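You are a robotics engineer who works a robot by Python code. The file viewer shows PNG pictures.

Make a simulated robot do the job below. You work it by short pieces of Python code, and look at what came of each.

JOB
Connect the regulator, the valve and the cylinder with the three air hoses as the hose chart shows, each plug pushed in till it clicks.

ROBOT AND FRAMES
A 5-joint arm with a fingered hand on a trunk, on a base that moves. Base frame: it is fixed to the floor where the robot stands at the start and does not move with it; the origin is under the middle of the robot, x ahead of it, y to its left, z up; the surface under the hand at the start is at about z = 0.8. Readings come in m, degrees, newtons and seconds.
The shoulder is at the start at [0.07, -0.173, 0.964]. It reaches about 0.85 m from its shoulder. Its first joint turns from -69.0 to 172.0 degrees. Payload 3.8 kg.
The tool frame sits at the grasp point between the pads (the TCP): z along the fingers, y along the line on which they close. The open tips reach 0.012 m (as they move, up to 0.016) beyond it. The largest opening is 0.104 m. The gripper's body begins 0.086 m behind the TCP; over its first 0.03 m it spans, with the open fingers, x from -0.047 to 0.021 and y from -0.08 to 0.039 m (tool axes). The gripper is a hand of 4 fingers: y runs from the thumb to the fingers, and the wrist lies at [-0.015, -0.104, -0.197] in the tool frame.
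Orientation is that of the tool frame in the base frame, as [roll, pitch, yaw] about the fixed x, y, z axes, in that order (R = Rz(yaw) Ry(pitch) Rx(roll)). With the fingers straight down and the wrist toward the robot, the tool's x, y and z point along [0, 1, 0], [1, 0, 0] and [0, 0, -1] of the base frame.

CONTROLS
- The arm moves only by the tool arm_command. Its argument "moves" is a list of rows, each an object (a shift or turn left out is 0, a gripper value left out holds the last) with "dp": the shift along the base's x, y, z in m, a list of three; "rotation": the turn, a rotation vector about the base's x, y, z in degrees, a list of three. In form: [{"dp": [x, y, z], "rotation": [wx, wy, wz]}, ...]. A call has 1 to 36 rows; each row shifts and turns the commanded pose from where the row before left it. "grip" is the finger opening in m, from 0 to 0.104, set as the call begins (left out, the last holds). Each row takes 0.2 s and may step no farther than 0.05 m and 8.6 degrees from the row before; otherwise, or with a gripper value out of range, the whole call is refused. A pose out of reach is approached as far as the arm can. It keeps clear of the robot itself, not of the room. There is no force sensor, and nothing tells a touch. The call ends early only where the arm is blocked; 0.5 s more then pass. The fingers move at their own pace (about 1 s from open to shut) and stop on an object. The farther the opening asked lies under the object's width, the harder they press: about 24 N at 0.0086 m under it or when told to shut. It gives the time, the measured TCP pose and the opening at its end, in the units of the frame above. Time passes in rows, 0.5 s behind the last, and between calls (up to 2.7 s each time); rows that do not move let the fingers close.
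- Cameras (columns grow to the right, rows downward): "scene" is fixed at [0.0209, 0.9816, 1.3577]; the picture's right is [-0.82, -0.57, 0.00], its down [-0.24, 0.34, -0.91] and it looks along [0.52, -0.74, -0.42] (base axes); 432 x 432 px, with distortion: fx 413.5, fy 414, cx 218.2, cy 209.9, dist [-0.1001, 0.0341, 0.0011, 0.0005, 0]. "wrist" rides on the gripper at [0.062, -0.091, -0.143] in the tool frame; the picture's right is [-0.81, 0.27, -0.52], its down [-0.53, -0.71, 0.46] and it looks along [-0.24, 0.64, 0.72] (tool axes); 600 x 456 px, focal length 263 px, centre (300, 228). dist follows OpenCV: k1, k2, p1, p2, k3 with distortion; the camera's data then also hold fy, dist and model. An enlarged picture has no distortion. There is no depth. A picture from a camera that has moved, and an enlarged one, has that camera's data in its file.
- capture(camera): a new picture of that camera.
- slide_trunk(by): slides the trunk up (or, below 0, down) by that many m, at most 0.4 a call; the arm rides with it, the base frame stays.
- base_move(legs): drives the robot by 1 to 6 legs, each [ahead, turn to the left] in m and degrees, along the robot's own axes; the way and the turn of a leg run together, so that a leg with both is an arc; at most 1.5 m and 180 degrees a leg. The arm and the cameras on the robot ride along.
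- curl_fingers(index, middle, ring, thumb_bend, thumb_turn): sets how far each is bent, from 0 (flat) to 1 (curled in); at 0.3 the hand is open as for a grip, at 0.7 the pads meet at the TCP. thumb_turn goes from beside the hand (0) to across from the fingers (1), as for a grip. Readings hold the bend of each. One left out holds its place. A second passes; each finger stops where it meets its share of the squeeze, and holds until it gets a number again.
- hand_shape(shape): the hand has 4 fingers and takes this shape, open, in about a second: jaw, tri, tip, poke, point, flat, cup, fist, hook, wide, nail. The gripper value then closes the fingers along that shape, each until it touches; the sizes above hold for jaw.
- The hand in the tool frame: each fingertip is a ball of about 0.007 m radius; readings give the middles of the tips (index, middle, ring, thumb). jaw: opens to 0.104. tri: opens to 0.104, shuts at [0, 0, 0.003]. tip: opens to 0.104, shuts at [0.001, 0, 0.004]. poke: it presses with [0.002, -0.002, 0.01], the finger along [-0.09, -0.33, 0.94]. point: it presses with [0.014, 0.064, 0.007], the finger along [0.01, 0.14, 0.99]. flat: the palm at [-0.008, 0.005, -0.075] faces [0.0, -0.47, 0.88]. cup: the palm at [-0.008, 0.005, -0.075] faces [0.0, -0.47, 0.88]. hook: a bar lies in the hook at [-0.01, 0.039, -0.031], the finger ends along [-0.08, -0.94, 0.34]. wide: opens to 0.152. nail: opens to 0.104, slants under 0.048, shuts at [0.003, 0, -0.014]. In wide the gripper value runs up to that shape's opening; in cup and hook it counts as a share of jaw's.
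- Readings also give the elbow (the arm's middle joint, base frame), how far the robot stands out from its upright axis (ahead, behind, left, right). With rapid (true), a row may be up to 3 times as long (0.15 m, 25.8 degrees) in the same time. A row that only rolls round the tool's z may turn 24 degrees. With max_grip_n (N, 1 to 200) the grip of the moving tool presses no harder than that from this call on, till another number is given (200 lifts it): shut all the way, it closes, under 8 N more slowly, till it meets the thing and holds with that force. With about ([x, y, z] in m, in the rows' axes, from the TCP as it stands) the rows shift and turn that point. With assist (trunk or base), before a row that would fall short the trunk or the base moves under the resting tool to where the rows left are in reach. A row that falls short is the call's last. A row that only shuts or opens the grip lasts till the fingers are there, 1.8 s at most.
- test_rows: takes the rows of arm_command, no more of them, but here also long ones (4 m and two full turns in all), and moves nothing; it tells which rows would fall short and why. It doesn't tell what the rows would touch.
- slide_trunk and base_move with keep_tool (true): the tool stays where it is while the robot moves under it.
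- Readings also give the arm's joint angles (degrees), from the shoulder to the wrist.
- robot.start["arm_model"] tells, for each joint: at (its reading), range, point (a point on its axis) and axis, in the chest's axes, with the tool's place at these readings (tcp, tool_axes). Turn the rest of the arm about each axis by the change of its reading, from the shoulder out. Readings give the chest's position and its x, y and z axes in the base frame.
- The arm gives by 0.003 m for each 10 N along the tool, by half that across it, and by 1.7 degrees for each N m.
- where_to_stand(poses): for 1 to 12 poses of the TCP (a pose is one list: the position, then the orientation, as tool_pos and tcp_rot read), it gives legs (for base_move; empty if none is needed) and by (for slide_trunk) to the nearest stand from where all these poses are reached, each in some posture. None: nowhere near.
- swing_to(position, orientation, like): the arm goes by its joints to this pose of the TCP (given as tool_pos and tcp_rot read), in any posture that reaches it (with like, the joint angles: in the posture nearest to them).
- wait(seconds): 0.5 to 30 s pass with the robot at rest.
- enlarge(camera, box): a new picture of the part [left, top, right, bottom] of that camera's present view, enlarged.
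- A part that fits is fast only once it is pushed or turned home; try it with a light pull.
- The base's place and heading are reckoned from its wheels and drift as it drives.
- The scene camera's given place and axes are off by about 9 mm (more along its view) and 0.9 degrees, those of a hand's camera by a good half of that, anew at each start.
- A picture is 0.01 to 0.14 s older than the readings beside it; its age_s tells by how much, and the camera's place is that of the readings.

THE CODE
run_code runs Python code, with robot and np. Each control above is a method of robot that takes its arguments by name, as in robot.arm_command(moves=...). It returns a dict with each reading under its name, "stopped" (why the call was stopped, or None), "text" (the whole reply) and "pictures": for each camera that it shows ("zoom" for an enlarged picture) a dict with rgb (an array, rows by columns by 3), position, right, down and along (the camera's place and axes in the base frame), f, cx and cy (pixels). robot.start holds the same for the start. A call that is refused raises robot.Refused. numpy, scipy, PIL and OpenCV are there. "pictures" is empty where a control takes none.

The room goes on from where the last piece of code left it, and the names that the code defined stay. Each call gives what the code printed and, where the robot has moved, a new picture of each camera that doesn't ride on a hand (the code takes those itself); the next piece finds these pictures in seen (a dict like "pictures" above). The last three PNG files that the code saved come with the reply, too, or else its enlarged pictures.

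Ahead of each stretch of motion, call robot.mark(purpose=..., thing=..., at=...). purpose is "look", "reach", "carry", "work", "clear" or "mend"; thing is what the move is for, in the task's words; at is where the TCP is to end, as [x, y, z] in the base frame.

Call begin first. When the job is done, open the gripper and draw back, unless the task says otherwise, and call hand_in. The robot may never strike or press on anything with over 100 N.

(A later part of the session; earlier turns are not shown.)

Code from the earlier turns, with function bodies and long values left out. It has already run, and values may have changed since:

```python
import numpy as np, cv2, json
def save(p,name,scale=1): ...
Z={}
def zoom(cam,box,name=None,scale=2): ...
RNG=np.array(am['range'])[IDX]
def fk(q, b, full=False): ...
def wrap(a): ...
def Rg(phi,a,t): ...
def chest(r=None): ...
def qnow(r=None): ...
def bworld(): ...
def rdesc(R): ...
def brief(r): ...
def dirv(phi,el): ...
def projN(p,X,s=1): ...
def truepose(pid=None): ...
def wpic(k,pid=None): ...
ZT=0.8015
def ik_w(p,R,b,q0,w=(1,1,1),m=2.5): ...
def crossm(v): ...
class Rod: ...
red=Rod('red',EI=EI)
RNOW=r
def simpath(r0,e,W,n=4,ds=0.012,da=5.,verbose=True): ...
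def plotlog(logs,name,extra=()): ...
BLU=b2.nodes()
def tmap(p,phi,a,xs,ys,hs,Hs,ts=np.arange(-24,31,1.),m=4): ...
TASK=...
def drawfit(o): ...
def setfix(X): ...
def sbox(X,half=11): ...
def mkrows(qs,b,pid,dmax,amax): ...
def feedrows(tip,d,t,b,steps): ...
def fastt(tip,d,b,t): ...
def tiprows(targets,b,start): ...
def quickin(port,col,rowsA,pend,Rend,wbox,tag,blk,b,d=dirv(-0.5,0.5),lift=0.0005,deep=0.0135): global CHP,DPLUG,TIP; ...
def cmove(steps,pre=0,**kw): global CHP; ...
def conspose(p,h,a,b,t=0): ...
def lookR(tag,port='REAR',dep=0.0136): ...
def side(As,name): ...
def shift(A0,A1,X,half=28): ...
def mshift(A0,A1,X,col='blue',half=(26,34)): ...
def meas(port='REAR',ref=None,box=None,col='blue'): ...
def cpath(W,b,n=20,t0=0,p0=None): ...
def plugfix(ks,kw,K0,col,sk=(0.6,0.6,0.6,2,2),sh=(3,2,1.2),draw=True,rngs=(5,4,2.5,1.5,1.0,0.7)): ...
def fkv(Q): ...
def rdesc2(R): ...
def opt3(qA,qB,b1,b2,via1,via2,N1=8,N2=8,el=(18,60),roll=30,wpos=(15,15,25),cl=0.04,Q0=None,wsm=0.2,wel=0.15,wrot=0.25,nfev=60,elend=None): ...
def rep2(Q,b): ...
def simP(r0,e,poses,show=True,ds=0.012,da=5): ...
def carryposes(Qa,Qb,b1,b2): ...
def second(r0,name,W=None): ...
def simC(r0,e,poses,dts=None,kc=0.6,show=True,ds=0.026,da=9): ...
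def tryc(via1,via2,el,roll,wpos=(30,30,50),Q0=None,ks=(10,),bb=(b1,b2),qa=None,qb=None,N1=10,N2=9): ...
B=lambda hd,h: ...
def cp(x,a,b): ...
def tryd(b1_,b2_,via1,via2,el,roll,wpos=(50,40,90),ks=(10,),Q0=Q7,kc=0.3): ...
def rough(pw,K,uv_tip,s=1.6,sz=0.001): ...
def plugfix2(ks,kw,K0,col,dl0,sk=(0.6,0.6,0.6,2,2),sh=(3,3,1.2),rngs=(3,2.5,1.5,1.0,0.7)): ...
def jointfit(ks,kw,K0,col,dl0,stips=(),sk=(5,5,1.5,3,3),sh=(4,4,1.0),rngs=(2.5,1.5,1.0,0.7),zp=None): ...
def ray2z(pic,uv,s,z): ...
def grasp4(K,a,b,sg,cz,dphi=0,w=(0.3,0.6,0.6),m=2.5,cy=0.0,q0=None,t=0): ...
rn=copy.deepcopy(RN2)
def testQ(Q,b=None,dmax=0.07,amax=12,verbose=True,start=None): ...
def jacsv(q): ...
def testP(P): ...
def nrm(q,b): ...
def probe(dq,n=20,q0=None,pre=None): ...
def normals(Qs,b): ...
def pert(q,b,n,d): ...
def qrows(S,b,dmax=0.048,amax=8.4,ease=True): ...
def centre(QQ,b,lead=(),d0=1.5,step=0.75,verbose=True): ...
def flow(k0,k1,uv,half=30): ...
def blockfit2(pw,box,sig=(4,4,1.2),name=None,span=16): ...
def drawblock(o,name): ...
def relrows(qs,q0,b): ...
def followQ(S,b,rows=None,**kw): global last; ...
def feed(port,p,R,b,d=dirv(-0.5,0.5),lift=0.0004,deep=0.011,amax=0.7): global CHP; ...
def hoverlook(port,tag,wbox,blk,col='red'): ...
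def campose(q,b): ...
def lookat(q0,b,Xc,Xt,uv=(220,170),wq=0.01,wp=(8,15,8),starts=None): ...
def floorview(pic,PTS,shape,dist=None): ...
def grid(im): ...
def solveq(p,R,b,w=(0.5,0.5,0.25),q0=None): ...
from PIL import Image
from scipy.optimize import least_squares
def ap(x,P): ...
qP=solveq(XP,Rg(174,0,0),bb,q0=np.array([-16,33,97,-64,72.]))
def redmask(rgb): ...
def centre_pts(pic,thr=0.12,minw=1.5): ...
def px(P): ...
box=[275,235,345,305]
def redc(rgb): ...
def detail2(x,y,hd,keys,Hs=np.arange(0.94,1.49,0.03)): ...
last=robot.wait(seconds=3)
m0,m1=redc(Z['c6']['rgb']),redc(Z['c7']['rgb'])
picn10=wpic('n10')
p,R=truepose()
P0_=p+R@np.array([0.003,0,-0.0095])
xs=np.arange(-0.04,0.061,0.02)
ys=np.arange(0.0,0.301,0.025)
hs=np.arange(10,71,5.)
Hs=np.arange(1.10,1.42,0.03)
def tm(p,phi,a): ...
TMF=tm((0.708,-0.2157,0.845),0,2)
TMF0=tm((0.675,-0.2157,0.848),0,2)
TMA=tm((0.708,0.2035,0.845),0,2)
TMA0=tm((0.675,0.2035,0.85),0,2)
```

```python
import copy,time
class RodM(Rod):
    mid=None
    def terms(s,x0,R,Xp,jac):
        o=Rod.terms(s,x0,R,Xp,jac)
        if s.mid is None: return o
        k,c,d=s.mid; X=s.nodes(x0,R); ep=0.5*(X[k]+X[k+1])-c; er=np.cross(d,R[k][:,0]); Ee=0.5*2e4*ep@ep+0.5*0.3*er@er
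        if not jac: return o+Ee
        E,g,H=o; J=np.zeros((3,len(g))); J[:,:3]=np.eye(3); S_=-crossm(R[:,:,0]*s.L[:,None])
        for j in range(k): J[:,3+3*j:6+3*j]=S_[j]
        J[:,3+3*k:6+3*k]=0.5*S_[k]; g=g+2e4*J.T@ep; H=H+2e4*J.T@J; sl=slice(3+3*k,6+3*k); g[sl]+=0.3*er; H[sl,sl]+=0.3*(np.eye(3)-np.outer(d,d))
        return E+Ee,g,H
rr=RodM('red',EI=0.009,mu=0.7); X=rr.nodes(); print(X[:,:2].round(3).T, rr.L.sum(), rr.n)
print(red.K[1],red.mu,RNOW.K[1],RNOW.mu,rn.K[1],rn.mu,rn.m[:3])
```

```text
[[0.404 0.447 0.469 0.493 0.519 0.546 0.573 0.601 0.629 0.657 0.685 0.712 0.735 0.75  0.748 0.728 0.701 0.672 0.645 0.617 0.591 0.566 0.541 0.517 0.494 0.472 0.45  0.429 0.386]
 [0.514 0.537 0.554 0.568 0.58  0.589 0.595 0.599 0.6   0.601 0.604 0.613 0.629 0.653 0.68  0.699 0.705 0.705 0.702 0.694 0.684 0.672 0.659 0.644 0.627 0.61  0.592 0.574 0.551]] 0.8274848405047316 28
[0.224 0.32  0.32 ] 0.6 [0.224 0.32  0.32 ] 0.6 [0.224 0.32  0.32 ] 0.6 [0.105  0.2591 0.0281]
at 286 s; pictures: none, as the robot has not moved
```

```python
def hang(c,phi,flip=0,mu=0.7,k=14):
    r=RodM('red',EI=0.009,mu=mu); X=r.nodes(); m=0.5*(X[k]+X[k+1]); ax=0.5*(X[0]+X[-1])-m; ax/=np.linalg.norm(ax); t=r.R[k][:,0]; t=t-ax*(ax@t); t/=np.linalg.norm(t)
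    d=dirv(phi+180*flip,0); A=np.array([d,[0,0,-1.],np.cross(d,[0,0,-1.])]).T@np.array([t,ax,np.cross(t,ax)])
    r.R=A@r.R; r.x0=np.array(c)+A@(r.x0-m); r.mid=(k,np.array(c,float),d); r.N=np.zeros(r.n+1); r.obs=(BLU[:-1],BLU[1:]); r.sgn=-1 if flip else 1
    for _ in range(12): r.step()
    return r
def movemid(r,C,PHI,log=None,ds=0.012):
    for c,ph in zip(C,PHI):
        k,c0,d0=r.mid; n=max(1,int(np.ceil(np.linalg.norm(c-c0)/ds))); d=dirv(*ph)*r.sgn
        for f in np.arange(1,n+1)/n:
            dd=d0+(d-d0)*f; r.mid=(k,c0+(c-c0)*f,dd/np.linalg.norm(dd)); r.step()
        if log is not None: log.append(r.nodes())
    return r
t0=time.time(); rh=hang([0.655,-0.184,1.25],55); X=rh.nodes(); print(time.time()-t0, X[0]-[0.655,-0.184,1.25],X[-1]-[0.655,-0.184,1.25])
def arc(M,th,Rx_=0.415,Rz_=0.385,n=12):
    u=dirv(th,0); return [np.r_[M,ZT+0.008]-u*Rx_*np.sin(a)+[0,0,Rz_*np.cos(a)] for a in np.linspace(0.03,np.pi/2,n)]
LAID={}
for flip in (0,1):
    r=hang([0.655,-0.184,1.22],55,flip); log=[r.nodes()]; C=arc((0.655,-0.184),-35); movemid(r,C,[(55,0)]*len(C),log); r.mid=None
    for _ in range(6): r.step()
    log.append(r.nodes()); LAID[flip]=r
    for e in (0,1): print(flip,e,r.plug(e)[0].round(3),np.round(rdesc(r.plug(e)[1])[:2]))
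    plotlog(log,'ab'[flip]+'.png',extra=[BLU])
print(time.time()-t0)
```

```text
2.0861918926239014 [-0.0062 -0.0089 -0.3911] [ 0.0366  0.0523 -0.3713]
0 0 [ 0.627 -0.172  0.81 ] [-41.   1.]
0 1 [ 0.64  -0.096  0.809] [-41.   1.]
1 0 [ 0.635 -0.162  0.81 ] [-29.   1.]
1 1 [ 0.567 -0.2    0.809] [-29.   1.]
16.722593545913696
at 286 s; pictures: a.png, b.png
```

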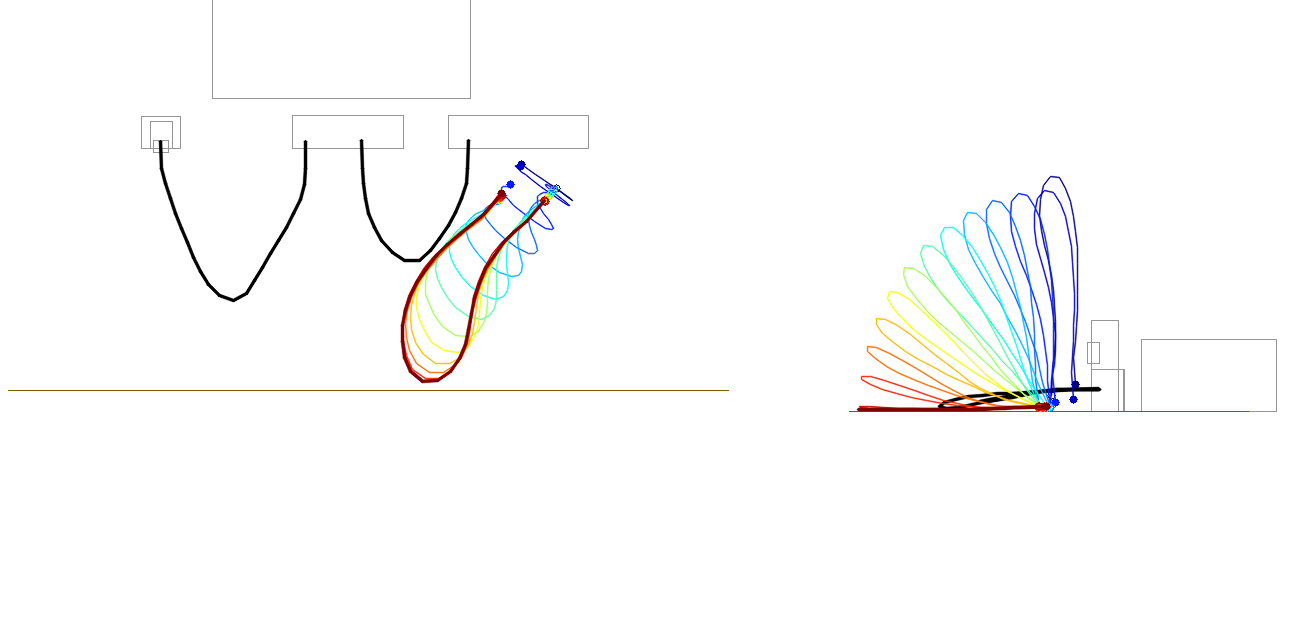

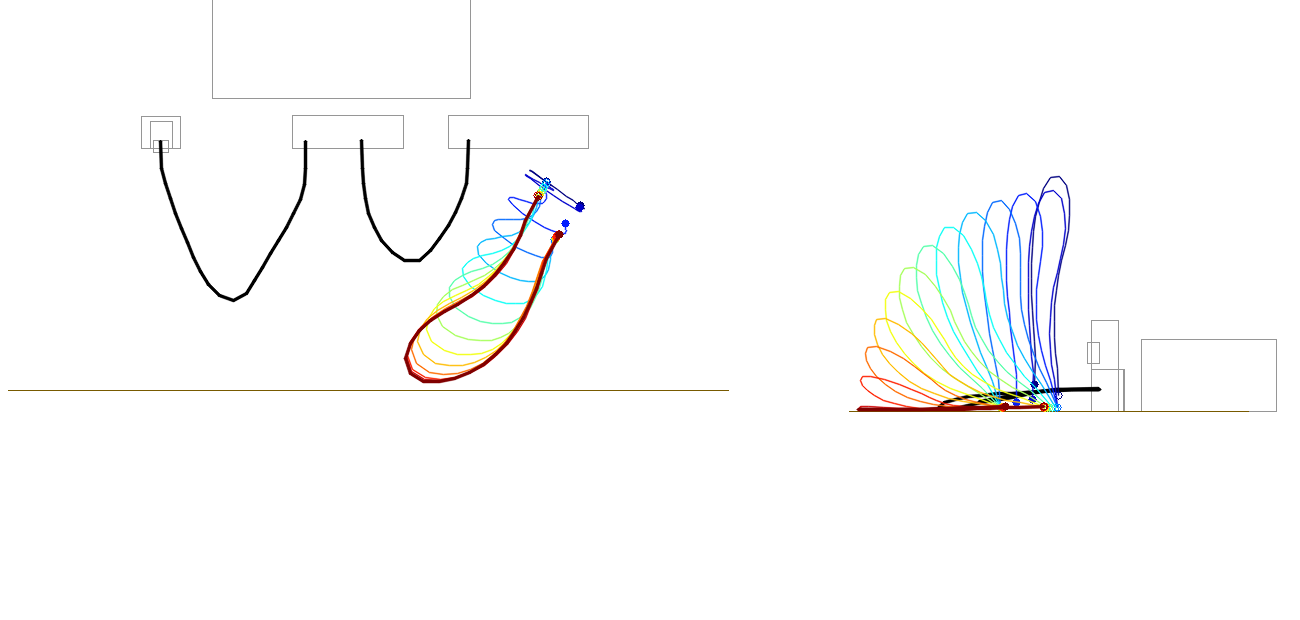

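```python
def wrow(r,e):
    t,Rp=r.plug(e); return [*t,*rdesc(Rp)[:2],0]
def toF(r,e):
    w=wrow(r,e); return [w,[w[0]+0.005,w[1]-0.004,0.828,w[3]+4,0,0],[0.69,-0.2157,0.842,-4,0,0],[0.7345,-0.2157,0.841,0,0,0]]
def toA(r,e,bxy=(0.02,0.19)):
    w=wrow(r,e); v=np.array(w[:2])-bxy; r0=np.linalg.norm(v); a0=np.degrees(np.arctan2(v[1],v[0])); W=[w]; rr_=min(r0,0.65)
    for f in (0,0.33,0.66,1):
        a=a0*(1-f)+1.0*f; W.append([bxy[0]+rr_*np.cos(np.radians(a)),bxy[1]+rr_*np.sin(np.radians(a)),0.868,w[3]+(a-a0),0,0])
    return W+[[0.70,0.2035,0.843,0,0,0],[0.7339,0.2035,0.841,0,0,0]]
for flip in (0,1):
    r=LAID[flip]; eL=1 if flip==0 else 0; eR=1-eL
    print('--- flip',flip,'FRONT first'); r1,l1,M1_=simpath(r,eR,toF(r,eR),n=3,verbose=False); print(M1_[:,6:9].T.round(0))
    print('--- flip',flip,'A first'); r2,l2,M2_=simpath(r,eL,toA(r,eL),n=3,verbose=False); print(M2_[:,6:9].T.round(0))
    r3,l3,M3_=simpath(r2,eR,toF(r2,eR),n=3,verbose=False); print(M3_[:,6:9].T.round(0))
    plotlog(l1,'t1.png',extra=[BLU]); plotlog(l2[::2]+l3[2::3],'t2.png',extra=[BLU])
    Image.fromarray(np.hstack([np.array(Image.open(n_))[60:420,:740] for n_ in('t1.png','t2.png')])).save('ab'[flip]+'.png')
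```

```text
--- flip 0 FRONT first
max 5.8 other end [ 0.689 -0.072  0.809] [-3.  0.]
[[ 0.  0.  0.  0.  0.  0.  0.  0.  0.]
 [-1. -2. -2. -2. -3. -3. -3. -3. -3.]
 [ 0. -0. -0. -3. -4. -5. -4. -4. -3.]]
--- flip 0 A first
max 8.5 other end [ 0.613 -0.175  0.81 ] [-57.   1.]
[[ 0.  0.  0.  0.  0.  0.  0.  0.  0.  0.  0.  0.  0.  0.  0.  0.  0.  0.]
 [ 2.  3.  4.  4.  4.  4.  4.  4.  4.  4.  4.  4.  3.  3.  3.  3.  3.  3.]
 [ 1.  2.  2.  1. -1. -3. -4. -6. -6. -7. -7. -7. -6. -5. -4. -4. -4. -4.]]
max 11.4 other end [0.734 0.203 0.841] [0. 0.]
[[  0.   0.   0.   0.   0.   0.   0.   0.   0.]
 [ -1.  -2.  -2.  -2.  -2.  -3.  -3.  -3.  -3.]
 [ -1.  -1.  -1.  -4.  -8. -11. -11. -11. -11.]]
--- flip 1 FRONT first
max 5.9 other end [ 0.715 -0.163  0.81 ] [-10.   1.]
[[-0. -0. -0. -0. -0. -0. -0. -0. -0.]
 [ 1.  2.  2.  2.  3.  3.  3.  3.  3.]
 [ 1.  2.  2.  4.  5.  5.  4.  4.  4.]]
--- flip 1 A first
max 6.6 other end [ 0.547 -0.216  0.809] [-62.   0.]
[[-0. -0. -0. -0. -0. -0. -0. -0. -0. -0. -0. -0. -0. -0. -0. -0. -0. -0.]
 [-2. -3. -3. -3. -3. -3. -3. -4. -4. -4. -4. -4. -3. -3. -3. -3. -3. -3.]
 [-0. -0. -0.  0.  1.  2.  3.  3.  4.  5.  5.  6.  5.  5.  5.  5.  5.  5.]]
max 10.5 other end [0.734 0.203 0.841] [0. 0.]
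[[-0. -0. -0. -0. -0. -0. -0. -0. -0.]
 [ 1.  2.  2.  2.  2.  3.  3.  3.  3.]
 [ 1.  2.  2.  5.  7. 10. 10. 10. 10.]]
at 286 s; pictures: t1.png, t2.png, b.png
```

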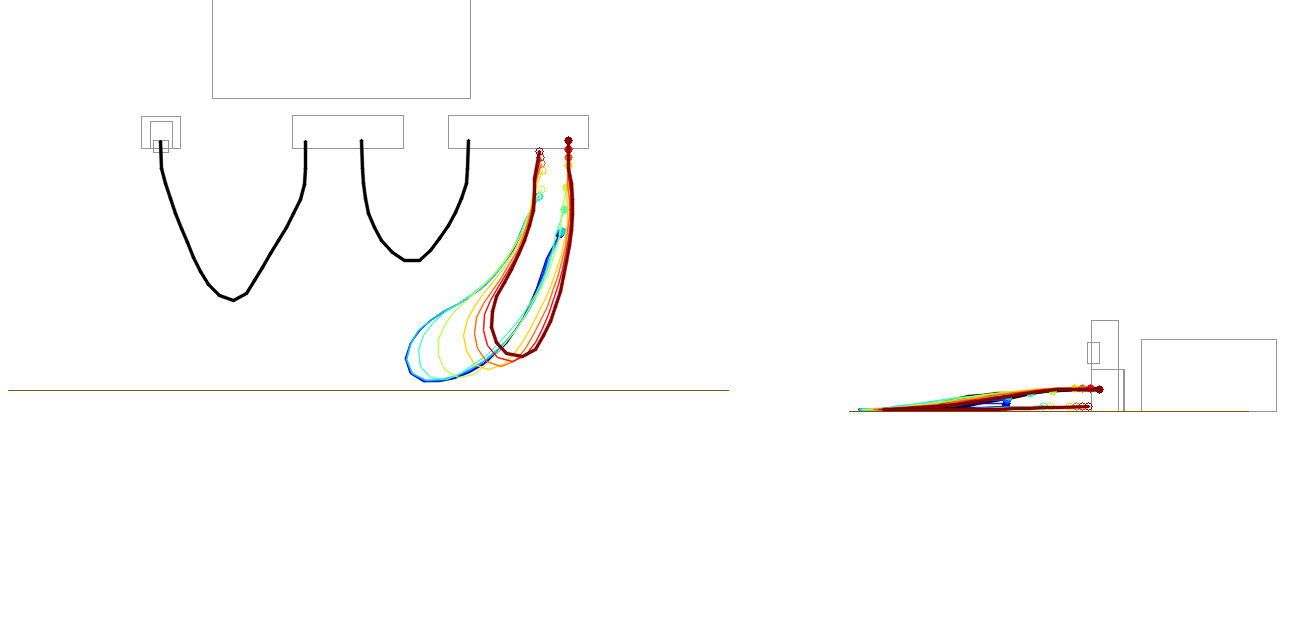

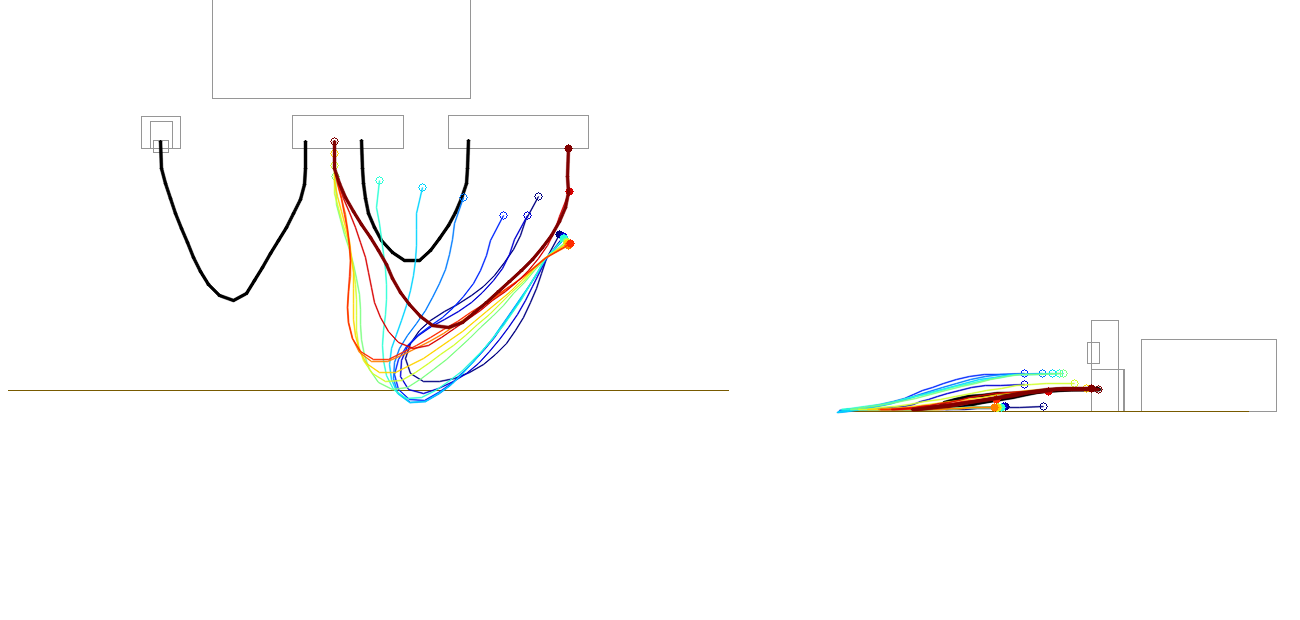

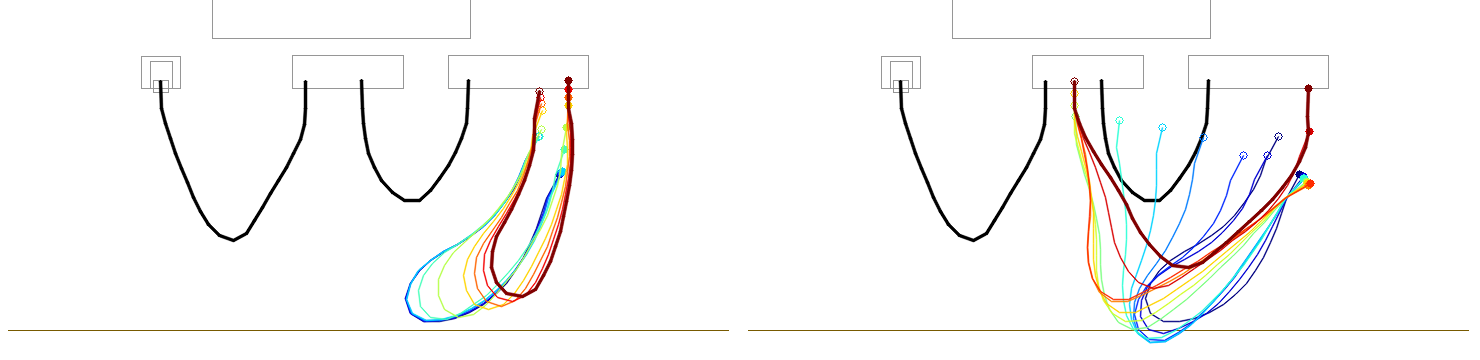

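```python
TASK.update({'l-30':((0.615,-0.19,0.812),-30,1),'l-42':((0.62,-0.125,0.812),-42,1),'r-60':((0.535,-0.22,0.812),-60,1),'r-55':((0.595,-0.195,0.812),-55,1),'F':((0.708,-0.2157,0.845),0,2),'A':((0.708,0.2035,0.845),0,2),'A0':((0.64,0.2035,0.87),0,2)})
Hs=np.arange(1.15,1.46,0.02)
for xy in [(0.03,0.17),(0.03,0.10),(0.03,0.24)]:
  for hd in (25,32,40): detail2(*xy,hd,['l-30','l-42','r-60','r-55','F'],Hs)
  for hd in (55,62,70): detail2(*xy,hd,['A','A0'],Hs)
```

```text
stand 0.03 0.17 25
     115 117 119 121 123 125 127 129 131 133 135 137 139 141 143 145
l-30   .   .   .   .   .   .  -3  -2  -1   0   1   3   .   .   .   .
l-42   .   .   .   .   .   .   .   .   1   2   3   5   .   .   .   .
r-60   .   .   .   .   .   .   .   . -14 -12   .   .   .   .   .   .
r-55   .   .   .   .   .   .   .  -5  -4   .   .   .   .   .   .   .
F     -1  -1  -1   0   1   1   2   4   5   7   .   .   .   .   .   .
stand 0.03 0.17 32
     115 117 119 121 123 125 127 129 131 133 135 137 139 141 143 145
l-30   .   .   .  79   .   . -12 -11  -9  -8  -6  -3   .   .   .   .
l-42   .   .   .   .   .   .   .   .  -7  -5  -3   .   .   .   .   .
r-60   .   .   .   .   .   .   .   .   .  72   .   .   .   .   .   .
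r-55   .   .   .   .   .   . -13  77   .   .   .   .   .   .   .   .
F    -13 -13 -12 -11 -10  -8  -7  -6  -4  -2   1   .   .   .   .   .
stand 0.03 0.17 40
     115 117 119 121 123 125 127 129 131 133 135 137 139 141 143 145
l-30   .   .   .   .   .  71   . -20 -18 -16 -13   .   .   .   .   .
l-42   .   .   .   .   .   .   .   . -14   .   .   .   .   .   .   .
r-60   .   .   .   .   .   .   .   .   .   .  65  73   .   .   .   .
r-55   .   .   .   .   .   .   .   .   .  78   .   .   .   .   .   .
F    -28 -27 -25 -24 -22 -20 -18 -16 -14 -12  -9   .   .   .   .   .
stand 0.03 0.17 55
     115 117 119 121 123 125 127 129 131 133 135 137 139 141 143 145
A      .   .   .   .  70   .   .   .   2   2   3   4   6   7  10   .
A0     .   .   .   .   .   .   .   .   .   .   .   .   1   2   3   4
stand 0.03 0.17 62
     115 117 119 121 123 125 127 129 131 133 135 137 139 141 143 145
A      .   .   .   .   .  77   .   .   .  -6  -5  -3  -1   1   .   .
A0     .   .   .   .   .   .   .   .   .  69   .   .   .  -7  -6  -4
stand 0.03 0.17 70
     115 117 119 121 123 125 127 129 131 133 135 137 139 141 143 145
A      .   .   .   .   .   .   .  72   . -15 -13 -11  -9   .   .   .
A0     .   .   .   .   .   .   .   .   .   .   .   .   . -17 -15 -13
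stand 0.03 0.1 25
     115 117 119 121 123 125 127 129 131 133 135 137 139 141 143 145
l-30   .   .   .  70   .   .   .   .   2   3   4   5   6   8   .   .
l-42   .   .   .  68   .   .   .   .   .   5   6   7   8  10   .   .
r-60   .   .   .   .   .   .   .  75   .   . -12   .   .   .   .   .
r-55   .   .   .   .   .   .   .   .  -5  -3  -1   .   .   .   .   .
F      .   4   4   4   5   5   6   7   8   9  10  12   .   .   .   .
stand 0.03 0.1 32
     115 117 119 121 123 125 127 129 131 133 135 137 139 141 143 145
l-30   .   .   .   .  79   .   .   .  -6  -5  -4  -2  -1   2   .   .
l-42   .   .   .   .   .   .   .   .   .  -3  -2   0   2   .   .   .
r-60   .   .   .   .   .   .   .   .   .  72  80   .   .   .   .   .
r-55   .   .   .   .   .   .   .  78 -11   .   .   .   .   .   .   .
F      .   .  -6  -5  -5  -4  -3  -2  -1   1   2   4   7   .   .   .
stand 0.03 0.1 40
     115 117 119 121 123 125 127 129 131 133 135 137 139 141 143 145
l-30   .   .   .   .   .   .  74   . -16 -15 -13 -11  -8   .   .   .
l-42   .   .   .   .   .   .   .  76   . -12 -10   .   .   .   .   .
r-60   .   .   .   .   .   .   .   .   .   .  64  70  75   .   .   .
r-55   .   .   .   .   .   .   .   .   .  73   .   .   .   .   .   .
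F      .   .   . -18 -16 -15 -14 -12 -11  -9  -7  -5  -2   .   .   .
stand 0.03 0.1 55
     115 117 119 121 123 125 127 129 131 133 135 137 139 141 143 145
A      .  80  73  66   .   .   .   8   9   9  10  11  12   .   .   .
A0     .   .   .   .   .  76  67   .   .   .   .   .   8   8   9  10
stand 0.03 0.1 62
     115 117 119 121 123 125 127 129 131 133 135 137 139 141 143 145
A      .   .   .   .   .   .   .   .   1   2   3   4   6   .   .   .
A0     .   .   .   .   .   .   .  79   .   .   .   .  -1   0   1   2
stand 0.03 0.1 70
     115 117 119 121 123 125 127 129 131 133 135 137 139 141 143 145
A      .   .   .   .   .   .  76   .  -9  -7  -6  -4   .   .   .   .
A0     .   .   .   .   .   .   .   .   .   .   .   .   . -10  -8  -6
stand 0.03 0.24 25
     115 117 119 121 123 125 127 129 131 133 135 137 139 141 143 145
l-30   .   .   .   .  -7  -6  -5  -4  -2   0   .   .   .   .   .   .
l-42   .   .   .   .   .   .  -3  -2   0   2   .   .   .   .   .   .
r-60   .   .   .   .   .   . -14 -11   .   .   .   .   .   .   .   .
r-55   .   .   .   .  -7  -5  -3   .   .   .   .   .   .   .   .   .
F     -5  -4  -4  -3  -2   0   2   .   .   .   .   .   .   .   .   .
stand 0.03 0.24 32
     115 117 119 121 123 125 127 129 131 133 135 137 139 141 143 145
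l-30   .  75   .   . -16 -15 -13 -12  -9   .   .   .   .   .   .   .
l-42   .   .   .   .   .  68 -10  -9  -7   .   .   .   .   .   .   .
r-60   .   .   .   .   .   .   .   .  71   .   .   .   .   .   .   .
r-55   .   .   .   . -12   .   .   .   .   .   .   .   .   .   .   .
F    -18 -17 -16 -14 -13 -11  -9  -7  -3   .   .   .   .   .   .   .
stand 0.03 0.24 40
     115 117 119 121 123 125 127 129 131 133 135 137 139 141 143 145
l-30   .  78  72   . -27 -25 -22 -19   .   .   .   .   .   .   .   .
l-42   .   .   .   .   . -20 -18   .   .   .   .   .   .   .   .   .
r-60   .   .   .   .   .   .   .   .   .  67   .   .   .   .   .   .
r-55   .   .   .   .   .   .   .   .   .   .   .   .   .   .   .   .
F    -34 -32 -30 -28 -25 -23 -20 -17 -14   .   .   .   .   .   .   .
stand 0.03 0.24 55
     115 117 119 121 123 125 127 129 131 133 135 137 139 141 143 145
A      .   .   .   .   .   .   .   .  -5  -4  -3  -2   0   1   3   .
A0     .   .   .   .   .   .   .   .  75   .   .   .  -6  -5  -4  -3
stand 0.03 0.24 62
     115 117 119 121 123 125 127 129 131 133 135 137 139 141 143 145
A      .   .   .   .   .   .  71   .   . -13 -12 -10  -8  -6   .   .
A0     .   .   .   .   .   .   .   .   .  80   .   .   . -14 -12 -11
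stand 0.03 0.24 70
     115 117 119 121 123 125 127 129 131 133 135 137 139 141 143 145
A      .   .   .   .   .   .   .  73   . -23 -21 -18 -16   .   .   .
A0     .   .   .   .   .   .   .   .   .   .   .   .   . -24 -22 -20
at 286 s; pictures: none, as the robot has not moved
```

```python
Hs=np.arange(1.15,1.42,0.02)
for xy in [(0.0,0.15),(-0.01,0.10),(0.01,0.2)]:
  for hd in (14,20,27): detail2(*xy,hd,['l-30','l-42','r-60','r-55','F'],Hs)
  for hd in (52,58): detail2(*xy,hd,['A','A0'],Hs)
```

```text
stand 0.0 0.15 14
     115 117 119 121 123 125 127 129 131 133 135 137 139 141
l-30   .   .   .   .  13  13  13  14  15  16  17   .   .   .
l-42  62   .   .   .   .  15  16  16  17  18  19   .   .   .
r-60   .   .   .  74   .   .   .   .   2   3   4   .   .   .
r-55  77  69   .   .   .   .   9  10  11  13   .   .   .   .
F     22  22   .   .   .   .   .   .   .   .   .   .   .   .
stand 0.0 0.15 20
     115 117 119 121 123 125 127 129 131 133 135 137 139 141
l-30  70   .   .   .   .   7   7   8   9  10  11   .   .   .
l-42  76  68   .   .   .   .   9  10  11  12  13   .   .   .
r-60   .   .   .   .   .   .   .   .  -5  -3   .   .   .   .
r-55   .   .   .  67   .   .   3   4   6   .   .   .   .   .
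F     14  13  13  14  14  16   .   .   .   .   .   .   .   .
stand 0.0 0.15 27
     115 117 119 121 123 125 127 129 131 133 135 137 139 141
l-30   .   .  69   .   .  -2  -1   0   1   3   5   .   .   .
l-42   .   .   .  70   .   .   .   2   4   5   7   .   .   .
r-60   .   .   .   .   .   .   .  76 -10   .   .   .   .   .
r-55   .   .   .   .   .   .  -3  -1   .   .   .   .   .   .
F      3   3   3   4   4   5   7   9   .   .   .   .   .   .
stand 0.0 0.15 52
     115 117 119 121 123 125 127 129 131 133 135 137 139 141
A     78  72  66   .   .   .   8   9   9  10  11  13   .   .
A0     .   .   .   .   .  72   .   .   .   .   .   6   7   8
stand 0.0 0.15 58
     115 117 119 121 123 125 127 129 131 133 135 137 139 141
A      .   .   .  71   .   .   1   2   3   4   5   7   .   .
A0     .   .   .   .   .   .   .  69   .   .   .  -1   0   1
stand -0.01 0.1 14
     115 117 119 121 123 125 127 129 131 133 135 137 139 141
l-30   .   .   .   .  16  16  16  17  18  18  19   .   .   .
l-42  58   .   .   .   .  19  19  20  20  21  21  23   .   .
r-60   .   .  74  65   .   .   .   .   .   5   6   7   .   .
r-55  70  64   .   .   .   .  11  12  13  14  16   .   .   .
F     24  24  24   .   .   .   .   .   .   .   .   .   .   .
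stand -0.01 0.1 20
     115 117 119 121 123 125 127 129 131 133 135 137 139 141
l-30  68  63   .   .   .  10  10  11  12  12  14  15   .   .
l-42  68  63   .   .   .   .  13  13  14  15  16   .   .   .
r-60   .   .   .   .   .   .   .   .   .  -2   0   .   .   .
r-55   .   .  70   .   .   .   5   6   7   9   .   .   .   .
F     17  17  17  17  17  18   .   .   .   .   .   .   .   .
stand -0.01 0.1 27
     115 117 119 121 123 125 127 129 131 133 135 137 139 141
l-30   .  78  69   .   .   .   2   3   4   5   7   9   .   .
l-42   .   .  71   .   .   .   .   6   6   8   9   .   .   .
r-60   .   .   .   .   .   .   .   . -10   .   .   .   .   .
r-55   .   .   .   .   .   .  -2  -1   .   .   .   .   .   .
F      8   8   8   8   8   9  10  12   .   .   .   .   .   .
stand -0.01 0.1 52
     115 117 119 121 123 125 127 129 131 133 135 137 139 141
A     67  63   .   .  13  14  14  14  15  16   .   .   .   .
A0     .   .   .  74  67   .   .   .   .   .  11  12  12  13
stand -0.01 0.1 58
     115 117 119 121 123 125 127 129 131 133 135 137 139 141
A      .  74  68   .   .   7   8   8   9  10   .   .   .   .
A0     .   .   .   .   .  75  66   .   .   .   4   5   6   7
stand 0.01 0.2 14
     115 117 119 121 123 125 127 129 131 133 135 137 139 141
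l-30   .   .   .   9  10  10  11  12  13  14   .   .   .   .
l-42  66   .   .   .   .  12  13  13  14  15  17   .   .   .
r-60   .   .   .   .  67   .   .   0   1   3   .   .   .   .
r-55   .  73  65   .   .   7   8   9   .   .   .   .   .   .
F      .   .   .   .   .   .   .   .   .   .   .   .   .   .
stand 0.01 0.2 20
     115 117 119 121 123 125 127 129 131 133 135 137 139 141
l-30  68   .   .   .   3   4   4   5   7   8   .   .   .   .
l-42   .  73  66   .   .   .   7   7   8  10   .   .   .   .
r-60   .   .   .   .   .   .   .  -6  -4   .   .   .   .   .
r-55   .   .   .  71   .   2   3   .   .   .   .   .   .   .
F     10  10  11  11  13   .   .   .   .   .   .   .   .   .
stand 0.01 0.2 27
     115 117 119 121 123 125 127 129 131 133 135 137 139 141
l-30   .   .   .   .  -6  -5  -4  -2  -1   1   .   .   .   .
l-42   .   .   .   .   .   .  -1   0   1   3   .   .   .   .
r-60   .   .   .   .   .   . -14 -11   .   .   .   .   .   .
r-55   .   .   .   .   .  -5   .   .   .   .   .   .   .   .
F     -2  -1  -1   0   1   2   4   .   .   .   .   .   .   .
stand 0.01 0.2 52
     115 117 119 121 123 125 127 129 131 133 135 137 139 141
A      .   .  75  68   .   .   .   3   4   5   6   7   8  11
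A0     .   .   .   .   .   .   .   .   .   .   .   1   2   3
stand 0.01 0.2 58
     115 117 119 121 123 125 127 129 131 133 135 137 139 141
A      .   .   .   .   .   .   .  -4  -3  -2  -1   1   2   .
A0     .   .   .   .   .   .   .   .   .   .   .   .  -5  -4
at 286 s; pictures: none, as the robot has not moved
```

```python
PINCH=np.array([0.003,0,-0.0095])
def laypath(b,C,phi,q0=None,verbose=True):
    N=len(C); sp=np.linspace(20,10,N)
    def f(x):
        Q=x.reshape(N,5); r=[]
        for q,c,s_ in zip(Q,C,sp):
            p,R=fk(q,b); h_,a_,t_=rdesc2(R); r+=list((p+R@PINCH-c)/0.002)+[wrap(h_-phi)/s_,a_/8,t_/40]
        return np.r_[r,np.diff(Q,2,axis=0).ravel()/4,np.diff(Q,axis=0).ravel()/40]
    if q0 is None:
        Q=[]; q=ik_w(C[-1]+[0,0,-0.009],Rg(phi,0,15),b,np.array([-20,30,90,-50,70.]),w=(0.1,0.3,0.3),m=6)
        for c in C[::-1]: q=ik_w(c+[0,0,-0.009],Rg(phi,0,0),b,q,w=(0.05,0.3,0.2),m=6); Q.append(q)
        q0=np.array(Q[::-1])
    lo,hi=np.tile(RNG[:,0]+6,N),np.tile(RNG[:,1]-6,N); lo[2::5]=25
    s=least_squares(f,np.clip(np.ravel(q0),lo+1e-2,hi-1e-2),bounds=(lo,hi),max_nfev=40); Q=s.x.reshape(N,5)
    print('stand',np.round(b,3),'cost',round(s.cost,1))
    if verbose:
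        for q,c in zip(Q,C):
            p,R,pts,_=fk(q,b,True); print(q.round(0),(p+R@PINCH).round(3),np.round(rdesc2(R)),'elbow',pts[2].round(2),'err',round(np.linalg.norm(p+R@PINCH-c)*1000))
    return Q
C=arc((0.655,-0.225),-33,0.42,0.395,9)
for hd,h in [(26,1.47),(26,1.40),(26,1.33),(10,1.47),(45,1.47)]:
    Q=laypath(np.array([0.025,0.16,hd,h]),C,57)
```

```text
stand [ 0.025  0.16  26.     1.47 ] cost 116.9
[-30.  83. 112. -90. 114.] [ 0.644 -0.218  1.205] [ 43.  -1. -37.] elbow [ 0.32 -0.26  1.42] err 1
[ -28.   77.  125. -103.   93.] [ 0.578 -0.174  1.194] [ 48. -18. -31.] elbow [ 0.3  -0.26  1.39] err 1
[ -27.   68.  136. -109.   73.] [ 0.514 -0.132  1.17 ] [ 62. -30. -18.] elbow [ 0.27 -0.26  1.35] err 2
[ -26.   55.  138. -109.   55.] [ 0.464 -0.099  1.122] [ 76. -32.  -2.] elbow [ 0.23 -0.24  1.28] err 16
[ -27.   42.  138. -109.   48.] [ 0.41  -0.064  1.072] [ 82. -27.  11.] elbow [ 0.18 -0.2   1.23] err 15
[ -31.   32.  136. -104.   50.] [ 0.36  -0.033  1.025] [ 80. -20.  18.] elbow [ 0.13 -0.18  1.21] err 1
[-33.  24. 127. -94.  55.] [ 0.329 -0.013  0.958] [ 72. -13.  22.] elbow [ 0.09 -0.15  1.19] err 0
[-34.  18. 113. -80.  62.] [ 0.309 -0.     0.885] [63. -8. 25.] elbow [ 0.07 -0.12  1.18] err 0
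[-31.  14.  96. -64.  68.] [0.303 0.004 0.81 ] [55. -4. 26.] elbow [ 0.07 -0.1   1.17] err 0
stand [ 0.025  0.16  26.     1.4  ] cost 1398.0
[ -16.   81.  115. -102.   86.] [ 0.644 -0.218  1.205] [ 40. -17. -41.] elbow [ 0.32 -0.26  1.34] err 1
[ -18.   79.  129. -109.   45.] [ 0.58  -0.173  1.193] [ 67. -56. -23.] elbow [ 0.32 -0.26  1.33] err 3
[ -20.   70.  138. -109.    8.] [ 0.53  -0.138  1.159] [143. -63.  40.] elbow [ 0.29 -0.25  1.28] err 21
[ -19.   54.  138. -109.  -15.] [ 0.492 -0.112  1.098] [163. -48.  56.] elbow [ 0.25 -0.23  1.2 ] err 55
[ -21.   41.  138. -109.  -20.] [ 0.439 -0.076  1.036] [158. -36.  50.] elbow [ 0.2  -0.19  1.15] err 63
[ -24.   30.  138. -109.   -9.] [ 0.379 -0.04   0.988] [140. -27.  40.] elbow [ 0.15 -0.16  1.12] err 42
[ -29.   24.  138. -107.   14.] [ 0.329 -0.013  0.956] [113. -21.  33.] elbow [ 0.11 -0.14  1.12] err 2
[-32.  20. 126. -97.  42.] [ 0.309 -0.     0.885] [ 83. -15.  29.] elbow [ 0.08 -0.13  1.11] err 0
[-32.  16. 112. -84.  69.] [0.303 0.004 0.81 ] [ 54. -10.  26.] elbow [ 0.07 -0.11  1.11] err 0
stand [ 0.025  0.16  26.     1.33 ] cost 5216.0
[  -2.   79.  116. -103.   25.] [ 0.644 -0.218  1.205] [ 60. -63. -29.] elbow [ 0.33 -0.25  1.27] err 1
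[ -16.   84.  132. -109.   -9.] [ 0.585 -0.173  1.191] [-161.  -66.   97.] elbow [ 0.33 -0.26  1.29] err 8
[ -20.   77.  138. -109.  -29.] [ 0.555 -0.151  1.151] [-151.  -45.   98.] elbow [ 0.31 -0.26  1.25] err 50
[ -16.   62.  138. -109.  -34.] [ 0.527 -0.129  1.083] [-166.  -43.   80.] elbow [ 0.28 -0.24  1.17] err 96
[ -17.   47.  138. -109.  -32.] [ 0.479 -0.092  1.006] [176. -38.  61.] elbow [ 0.23 -0.2   1.1 ] err 114
[ -21.   34.  138. -109.  -24.] [ 0.414 -0.052  0.942] [158. -30.  48.] elbow [ 0.18 -0.16  1.06] err 101
[ -26.   25.  138. -109.   -8.] [ 0.353 -0.02   0.902] [136. -22.  39.] elbow [ 0.13 -0.14  1.04] err 61
[ -30.   21.  138. -109.   19.] [ 0.311 -0.     0.881] [107. -18.  33.] elbow [ 0.1  -0.13  1.04] err 5
[ -31.   18.  125. -101.   50.] [0.302 0.004 0.811] [ 74. -16.  30.] elbow [ 0.08 -0.12  1.04] err 1
stand [ 0.025  0.16  10.     1.47 ] cost 12.6
[ 17.  42. 105. -86.  55.] [ 0.644 -0.218  1.205] [ 47.   2. -17.] elbow [ 0.26 -0.2   1.24] err 0
[  9.  42. 120. -97.  55.] [ 0.578 -0.174  1.195] [ 50.  -2. -15.] elbow [ 0.23 -0.21  1.23] err 0
[   1.   39.  131. -105.   55.] [ 0.513 -0.133  1.171] [53. -4. -9.] elbow [ 0.19 -0.2   1.21] err 0
[  -6.   33.  138. -109.   54.] [ 0.454 -0.094  1.134] [55. -4. -1.] elbow [ 0.15 -0.18  1.18] err 0
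[ -13.   26.  138. -109.   53.] [ 0.403 -0.061  1.084] [55. -4.  8.] elbow [ 0.11 -0.15  1.16] err 1
[ -19.   18.  133. -103.   52.] [ 0.36  -0.033  1.025] [56. -3. 17.] elbow [ 0.07 -0.11  1.16] err 0
[-23.  13. 123. -94.  50.] [ 0.329 -0.013  0.958] [56. -3. 24.] elbow [ 0.04 -0.09  1.15] err 0
[-24.   9. 110. -81.  48.] [ 0.309 -0.001  0.885] [56. -2. 28.] elbow [ 0.03 -0.07  1.15] err 0
[-21.   7.  92. -66.  47.] [0.303 0.004 0.81 ] [56. -1. 29.] elbow [ 0.04 -0.05  1.14] err 0
stand [ 0.025  0.16  45.     1.47 ] cost 437.4
[ -44.   81.   95. -109.   52.] [ 0.646 -0.218  1.203] [  1. -83. -81.] elbow [ 0.42 -0.16  1.41] err 2
[ -60.   84.  114. -109.    5.] [ 0.584 -0.175  1.185] [-142.  -35.  119.] elbow [ 0.42 -0.16  1.43] err 12
[ -60.   78.  129. -109.  -17.] [ 0.52  -0.13   1.156] [-141.  -14.  103.] elbow [ 0.4  -0.18  1.41] err 17
[ -56.   67.  138. -109.  -14.] [ 0.458 -0.097  1.126] [-152.  -20.   88.] elbow [ 0.35 -0.2   1.37] err 9
[ -48.   52.  138. -109.    6.] [ 0.407 -0.065  1.076] [172. -35.  65.] elbow [ 0.29 -0.2   1.31] err 10
[ -47.   41.  136. -105.   34.] [ 0.36  -0.033  1.024] [128. -35.  40.] elbow [ 0.23 -0.19  1.27] err 1
[-47.  32. 127. -94.  62.] [ 0.329 -0.013  0.958] [ 92. -26.  26.] elbow [ 0.19 -0.17  1.25] err 0
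[-46.  25. 114. -79.  86.] [ 0.309 -0.     0.885] [ 63. -14.  21.] elbow [ 0.15 -0.15  1.24] err 0
[-43.  19.  97. -61. 107.] [0.303 0.004 0.81 ] [39. -4. 21.] elbow [ 0.13 -0.13  1.21] err 1
at 286 s; pictures: none, as the robot has not moved
```

```python
bL=np.array([0.025,0.16,10,1.47])
C=[np.array([0.655,-0.225,1.31]),np.array([0.654,-0.2245,1.255])]+arc((0.655,-0.225),-33,0.42,0.395,9)
QL=laypath(bL,C,57)
qC=QL[0]
b=bworld(); bh=np.r_[b[:3],1.47]
# base track
def track(b0,legs,n=8):
    out=[np.array(b0[:3],float)]
    for d,t in legs:
        for _ in range(n*10):
            x,y,h=out[-1]; hm=np.radians(h+t/n/20); out.append(np.array([x+d/n/10*np.cos(hm),y+d/n/10*np.sin(hm),h+t/n/10]))
    return np.array(out)[::10]
v=bL[:2]-b[:2]; th=np.degrees(np.arctan2(v[1],v[0])); half=th-bL[2]; legs=[[0,th+half-b[2]],[np.linalg.norm(v)*np.radians(half)/np.sin(np.radians(half)),-2*half]]; print(legs)
for t_ in track(b,legs):
    p,R,pts,_=fk(qC,np.r_[t_,1.47],True); print(t_.round(3),p.round(3),'elbow',pts[2].round(2))
S=np.array([qnow()+(qC-qnow())*t for t in np.linspace(0,1,9)])
for q in S:
    p,R,pts,_=fk(q,bh,True); print(q.round(0),p.round(3),np.round(rdesc2(R)),'elbow',pts[2].round(2))
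```

```text
stand [ 0.025  0.16  10.     1.47 ] cost 26.8
[ 16.  53. 114. -78.  53.] [ 0.655 -0.225  1.31 ] [ 57.  -1. -35.] elbow [ 0.25 -0.25  1.28] err 0
[ 15.  48. 109. -80.  54.] [ 0.655 -0.225  1.255] [ 53.   2. -27.] elbow [ 0.25 -0.23  1.26] err 1
[ 14.  44. 107. -83.  55.] [ 0.642 -0.217  1.206] [ 50.   2. -20.] elbow [ 0.25 -0.21  1.24] err 3
[  7.  43. 121. -95.  55.] [ 0.579 -0.175  1.194] [ 51.  -2. -16.] elbow [ 0.22 -0.21  1.23] err 2
[   0.   39.  132. -104.   55.] [ 0.513 -0.133  1.171] [ 53.  -4. -10.] elbow [ 0.19 -0.2   1.21] err 0
[  -6.   33.  138. -109.   54.] [ 0.454 -0.094  1.134] [55. -4. -2.] elbow [ 0.15 -0.18  1.18] err 0
[ -13.   26.  138. -109.   53.] [ 0.403 -0.061  1.084] [55. -4.  8.] elbow [ 0.11 -0.15  1.16] err 1
[ -19.   18.  133. -103.   51.] [ 0.36  -0.033  1.025] [56. -3. 17.] elbow [ 0.07 -0.11  1.16] err 0
[-23.  13. 123. -94.  50.] [ 0.329 -0.013  0.958] [56. -3. 24.] elbow [ 0.04 -0.09  1.15] err 0
[-24.   9. 109. -81.  48.] [ 0.309 -0.001  0.885] [56. -2. 28.] elbow [ 0.03 -0.06  1.15] err 0
[-21.   7.  92. -66.  46.] [0.303 0.004 0.81 ] [56. -1. 29.] elbow [ 0.04 -0.05  1.14] err 0
[[0, np.float64(-34.33124920324289)], [np.float64(0.30171206227176106), np.float64(-86.5773082596352)]]
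[ -0.139  -0.06  130.909] [-0.129  0.684  1.302] elbow [0.09 0.35 1.28]
[ -0.139  -0.06  126.617] [-0.073  0.682  1.302] elbow [0.12 0.33 1.28]
[ -0.139  -0.06  122.326] [-0.018  0.675  1.302] elbow [0.15 0.31 1.28]
[ -0.139  -0.06  118.034] [0.037 0.663 1.302] elbow [0.18 0.28 1.28]
[ -0.139  -0.06  113.743] [0.09  0.648 1.302] elbow [0.2  0.26 1.28]
[ -0.139  -0.06  109.452] [0.143 0.629 1.302] elbow [0.22 0.23 1.28]
[ -0.139  -0.06  105.16 ] [0.193 0.606 1.302] elbow [0.25 0.2  1.28]
[ -0.139  -0.06  100.869] [0.242 0.579 1.302] elbow [0.26 0.18 1.28]
[-0.139 -0.06  96.577] [0.289 0.549 1.302] elbow [0.28 0.14 1.28]
[-0.139 -0.022 85.755] [0.395 0.496 1.302] elbow [0.31 0.1  1.28]
[-0.133  0.015 74.933] [0.489 0.423 1.302] elbow [0.33 0.05 1.28]
[-0.12   0.051 64.111] [0.568 0.335 1.302] elbow [ 0.34 -0.    1.28]
[-0.1    0.083 53.289] [0.628 0.233 1.302] elbow [ 0.34 -0.06  1.28]
[-0.075  0.111 42.466] [0.669 0.121 1.302] elbow [ 0.34 -0.11  1.28]
[-0.045  0.133 31.644] [0.687 0.004 1.302] elbow [ 0.32 -0.16  1.28]
[-0.011  0.15  20.822] [ 0.684 -0.115  1.302] elbow [ 0.29 -0.21  1.28]
[ 0.025  0.16  10.   ] [ 0.658 -0.231  1.302] elbow [ 0.25 -0.25  1.28]
[-21.  36.  95. -52.  66.] [-0.036  0.487  0.898] [174.   0.   0.] elbow [0.14 0.18 1.2 ]
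[-16.  38.  97. -56.  64.] [-0.059  0.529  0.939] [176.   0.  -4.] elbow [0.13 0.21 1.2 ]
[-12.  40. 100. -59.  63.] [-0.079  0.567  0.985] [177.   0.  -8.] elbow [0.12 0.23 1.21]
[ -7.  42. 102. -62.  61.] [-0.095  0.599  1.034] [178.   0. -13.] elbow [0.12 0.25 1.22]
[ -3.  44. 104. -65.  59.] [-0.109  0.627  1.085] [179.   0. -17.] elbow [0.11 0.27 1.23]
[  2.  46. 107. -69.  58.] [-0.119  0.649  1.138] [179.  -0. -22.] elbow [0.1  0.29 1.24]
[  7.  48. 109. -72.  56.] [-0.126  0.666  1.193] [179.  -0. -26.] elbow [0.1  0.31 1.25]
[ 11.  51. 111. -75.  55.] [-0.129  0.678  1.248] [179.  -1. -30.] elbow [0.1  0.33 1.26]
[ 16.  53. 114. -78.  53.] [-0.129  0.684  1.302] [178.  -1. -35.] elbow [0.09 0.35 1.28]
at 286 s; pictures: none, as the robot has not moved
```

```python
def srows(S,b,n,prof='cos'):
    """n rows along the joint path S with a smooth speed profile"""
    S=np.array(S); P=np.array([fk(q,b)[0] for q in S]); s=np.r_[0,np.cumsum(np.linalg.norm(np.diff(P,axis=0),axis=1)+1e-7)]
    t=np.arange(1,n+1)/n; u=t-np.sin(2*np.pi*t)/(2*np.pi) if prof=='cos' else (1-np.cos(np.pi*t))/2
    return relrows(np.array([np.interp(u*s[-1],s,S[:,k]) for k in range(5)]).T,S[0],b)
last=robot.slide_trunk(by=1.47-last['chest position'][2]); brief(last)
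b=bworld(); S=np.array([qP+(qC-qP)*t for t in np.linspace(0,1,80)]); rows=srows(S,b,20)
t_=robot.test_rows(moves=rows)['text']; print(t_[:200], max(np.linalg.norm(r_['dp']) for r_ in rows))
if t_.startswith('every'):
    followQ(S,b,rows); brief(last)
Z['c8']=zoom('wrist',box); Z['n11']=robot.capture(camera='wrist')['pictures']['wrist']
Image.fromarray(np.hstack([Z['c7']['rgb'],Z['c8']['rgb'],Z['n11']['rgb']])).save('a.png')
```

```text
stopped None | t 293.5 | world [-0.037   0.486   0.8983] [174.5   0.3   0.3] | open 0.0001 | q [-20.9  35.6  94.6 -52.4  65.9] | h 1.4712
   tips [[0.0037, 0.0068, -0.013], [-0.0086, -0.0028, -0.057], [-0.0249, -0.0052, -0.0638], [0.0022, -0.0077, -0.0141]] [0.75, 0.99, 1.0, 0.5, 1.0]
every row is in reach
fingertips at the last pose, as now bent (base frame): [[-0.1, 0.683, 1.316], [-0.09, 0.649, 1.347], [-0.075, 0.642, 1.352], [-0.099, 0.67, 1.309]] 0.047019261205064125
stopped None | t 298.3 | world [-0.1305  0.6844  1.3016] [178.3  -0.6 -34.6] | open 0.0001 | q [ 15.7  52.7 113.7 -77.9  53.1] | h 1.4712
   tips [[0.0037, 0.0068, -0.013], [-0.0086, -0.0028, -0.057], [-0.0249, -0.0052, -0.0638], [0.0022, -0.0077, -0.0141]] [0.75, 0.99, 1.0, 0.5, 1.0]
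at 299 s; pictures: scene, a.png
```

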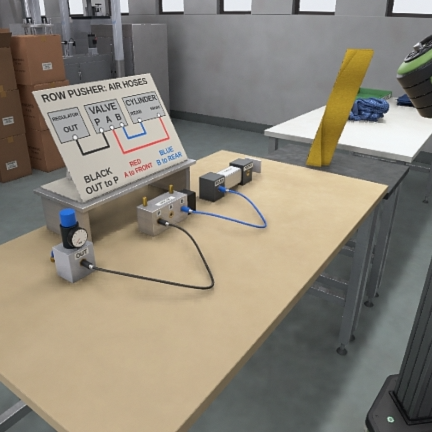

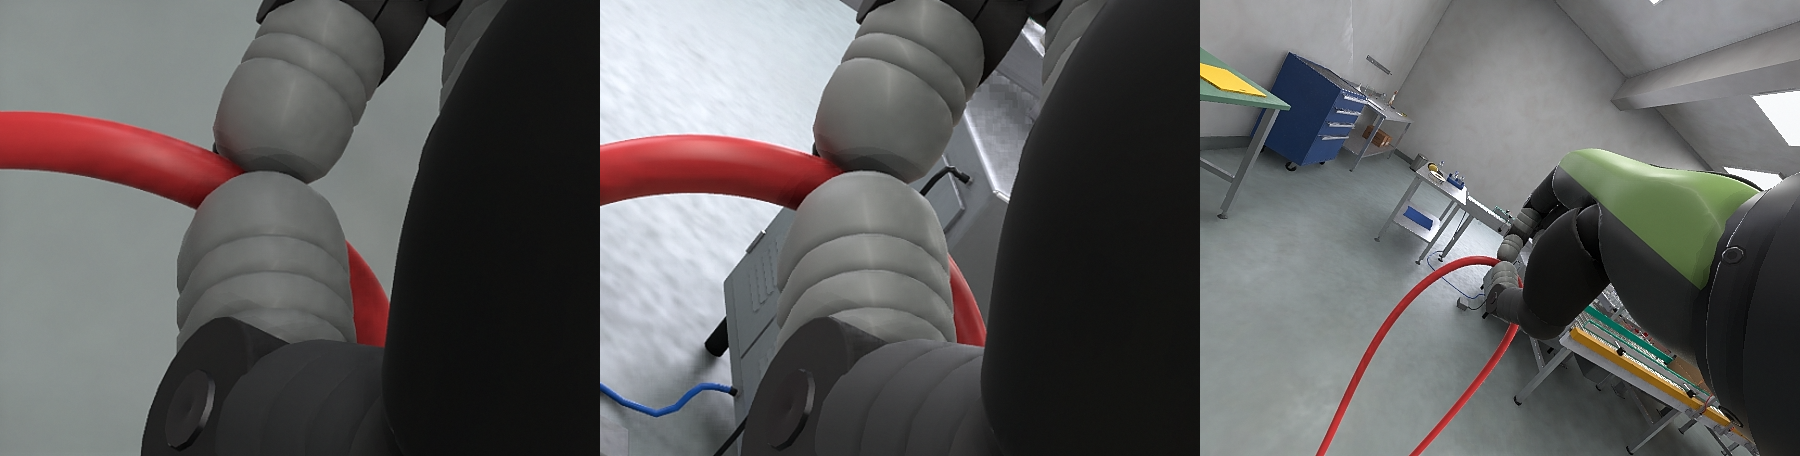

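```python
bprev=bworld(); cprev=chest()
lg=[[0.0,-34.33/1.02],[0.3017,-86.58/1.02]]
last=robot.base_move(legs=lg); print(last['text'])
Z['s_b']=robot.capture(camera='scene')['pictures']['scene']; Z['w_b']=robot.capture(camera='wrist')['pictures']['wrist']
save(Z['s_b'],'a.png',2); save(Z['w_b'],'b.png',1.6)
```

```text
time_s: 307.3
tool_pos: [0.6681, -0.2274, 1.3031]
tcp_rot: [145.4, 0.7, 58.1]
opening: 0.0001
shape: nail
bend: [0.75, 0.99, 1.0, 0.5, 1.0]
fingertips: [[0.0037, 0.0068, -0.013], [-0.0086, -0.0028, -0.057], [-0.0249, -0.0052, -0.0638], [0.0022, -0.0077, -0.0141]]
joint angles: [15.8, 52.7, 0.0, 113.5, 0.0, -77.9, 53.0]
elbow: [0.2592, -0.2487, 1.2838]
trunk travel left (down, up): [-0.924, 0.016]
robot x, y, heading: [0.0257, 0.1565, 10.7]
stands out: [0.583, 0.272, 0.309, 0.527]
chest position: [0.0268, 0.1553, 1.4713]
chest axes: [[0.9822, 0.1878, -0.0002], [-0.1878, 0.9822, 0.0001], [0.0002, -0.0001, 1.0]]
cut short: leg 2
at 308 s; pictures: scene, a.png, b.png
```

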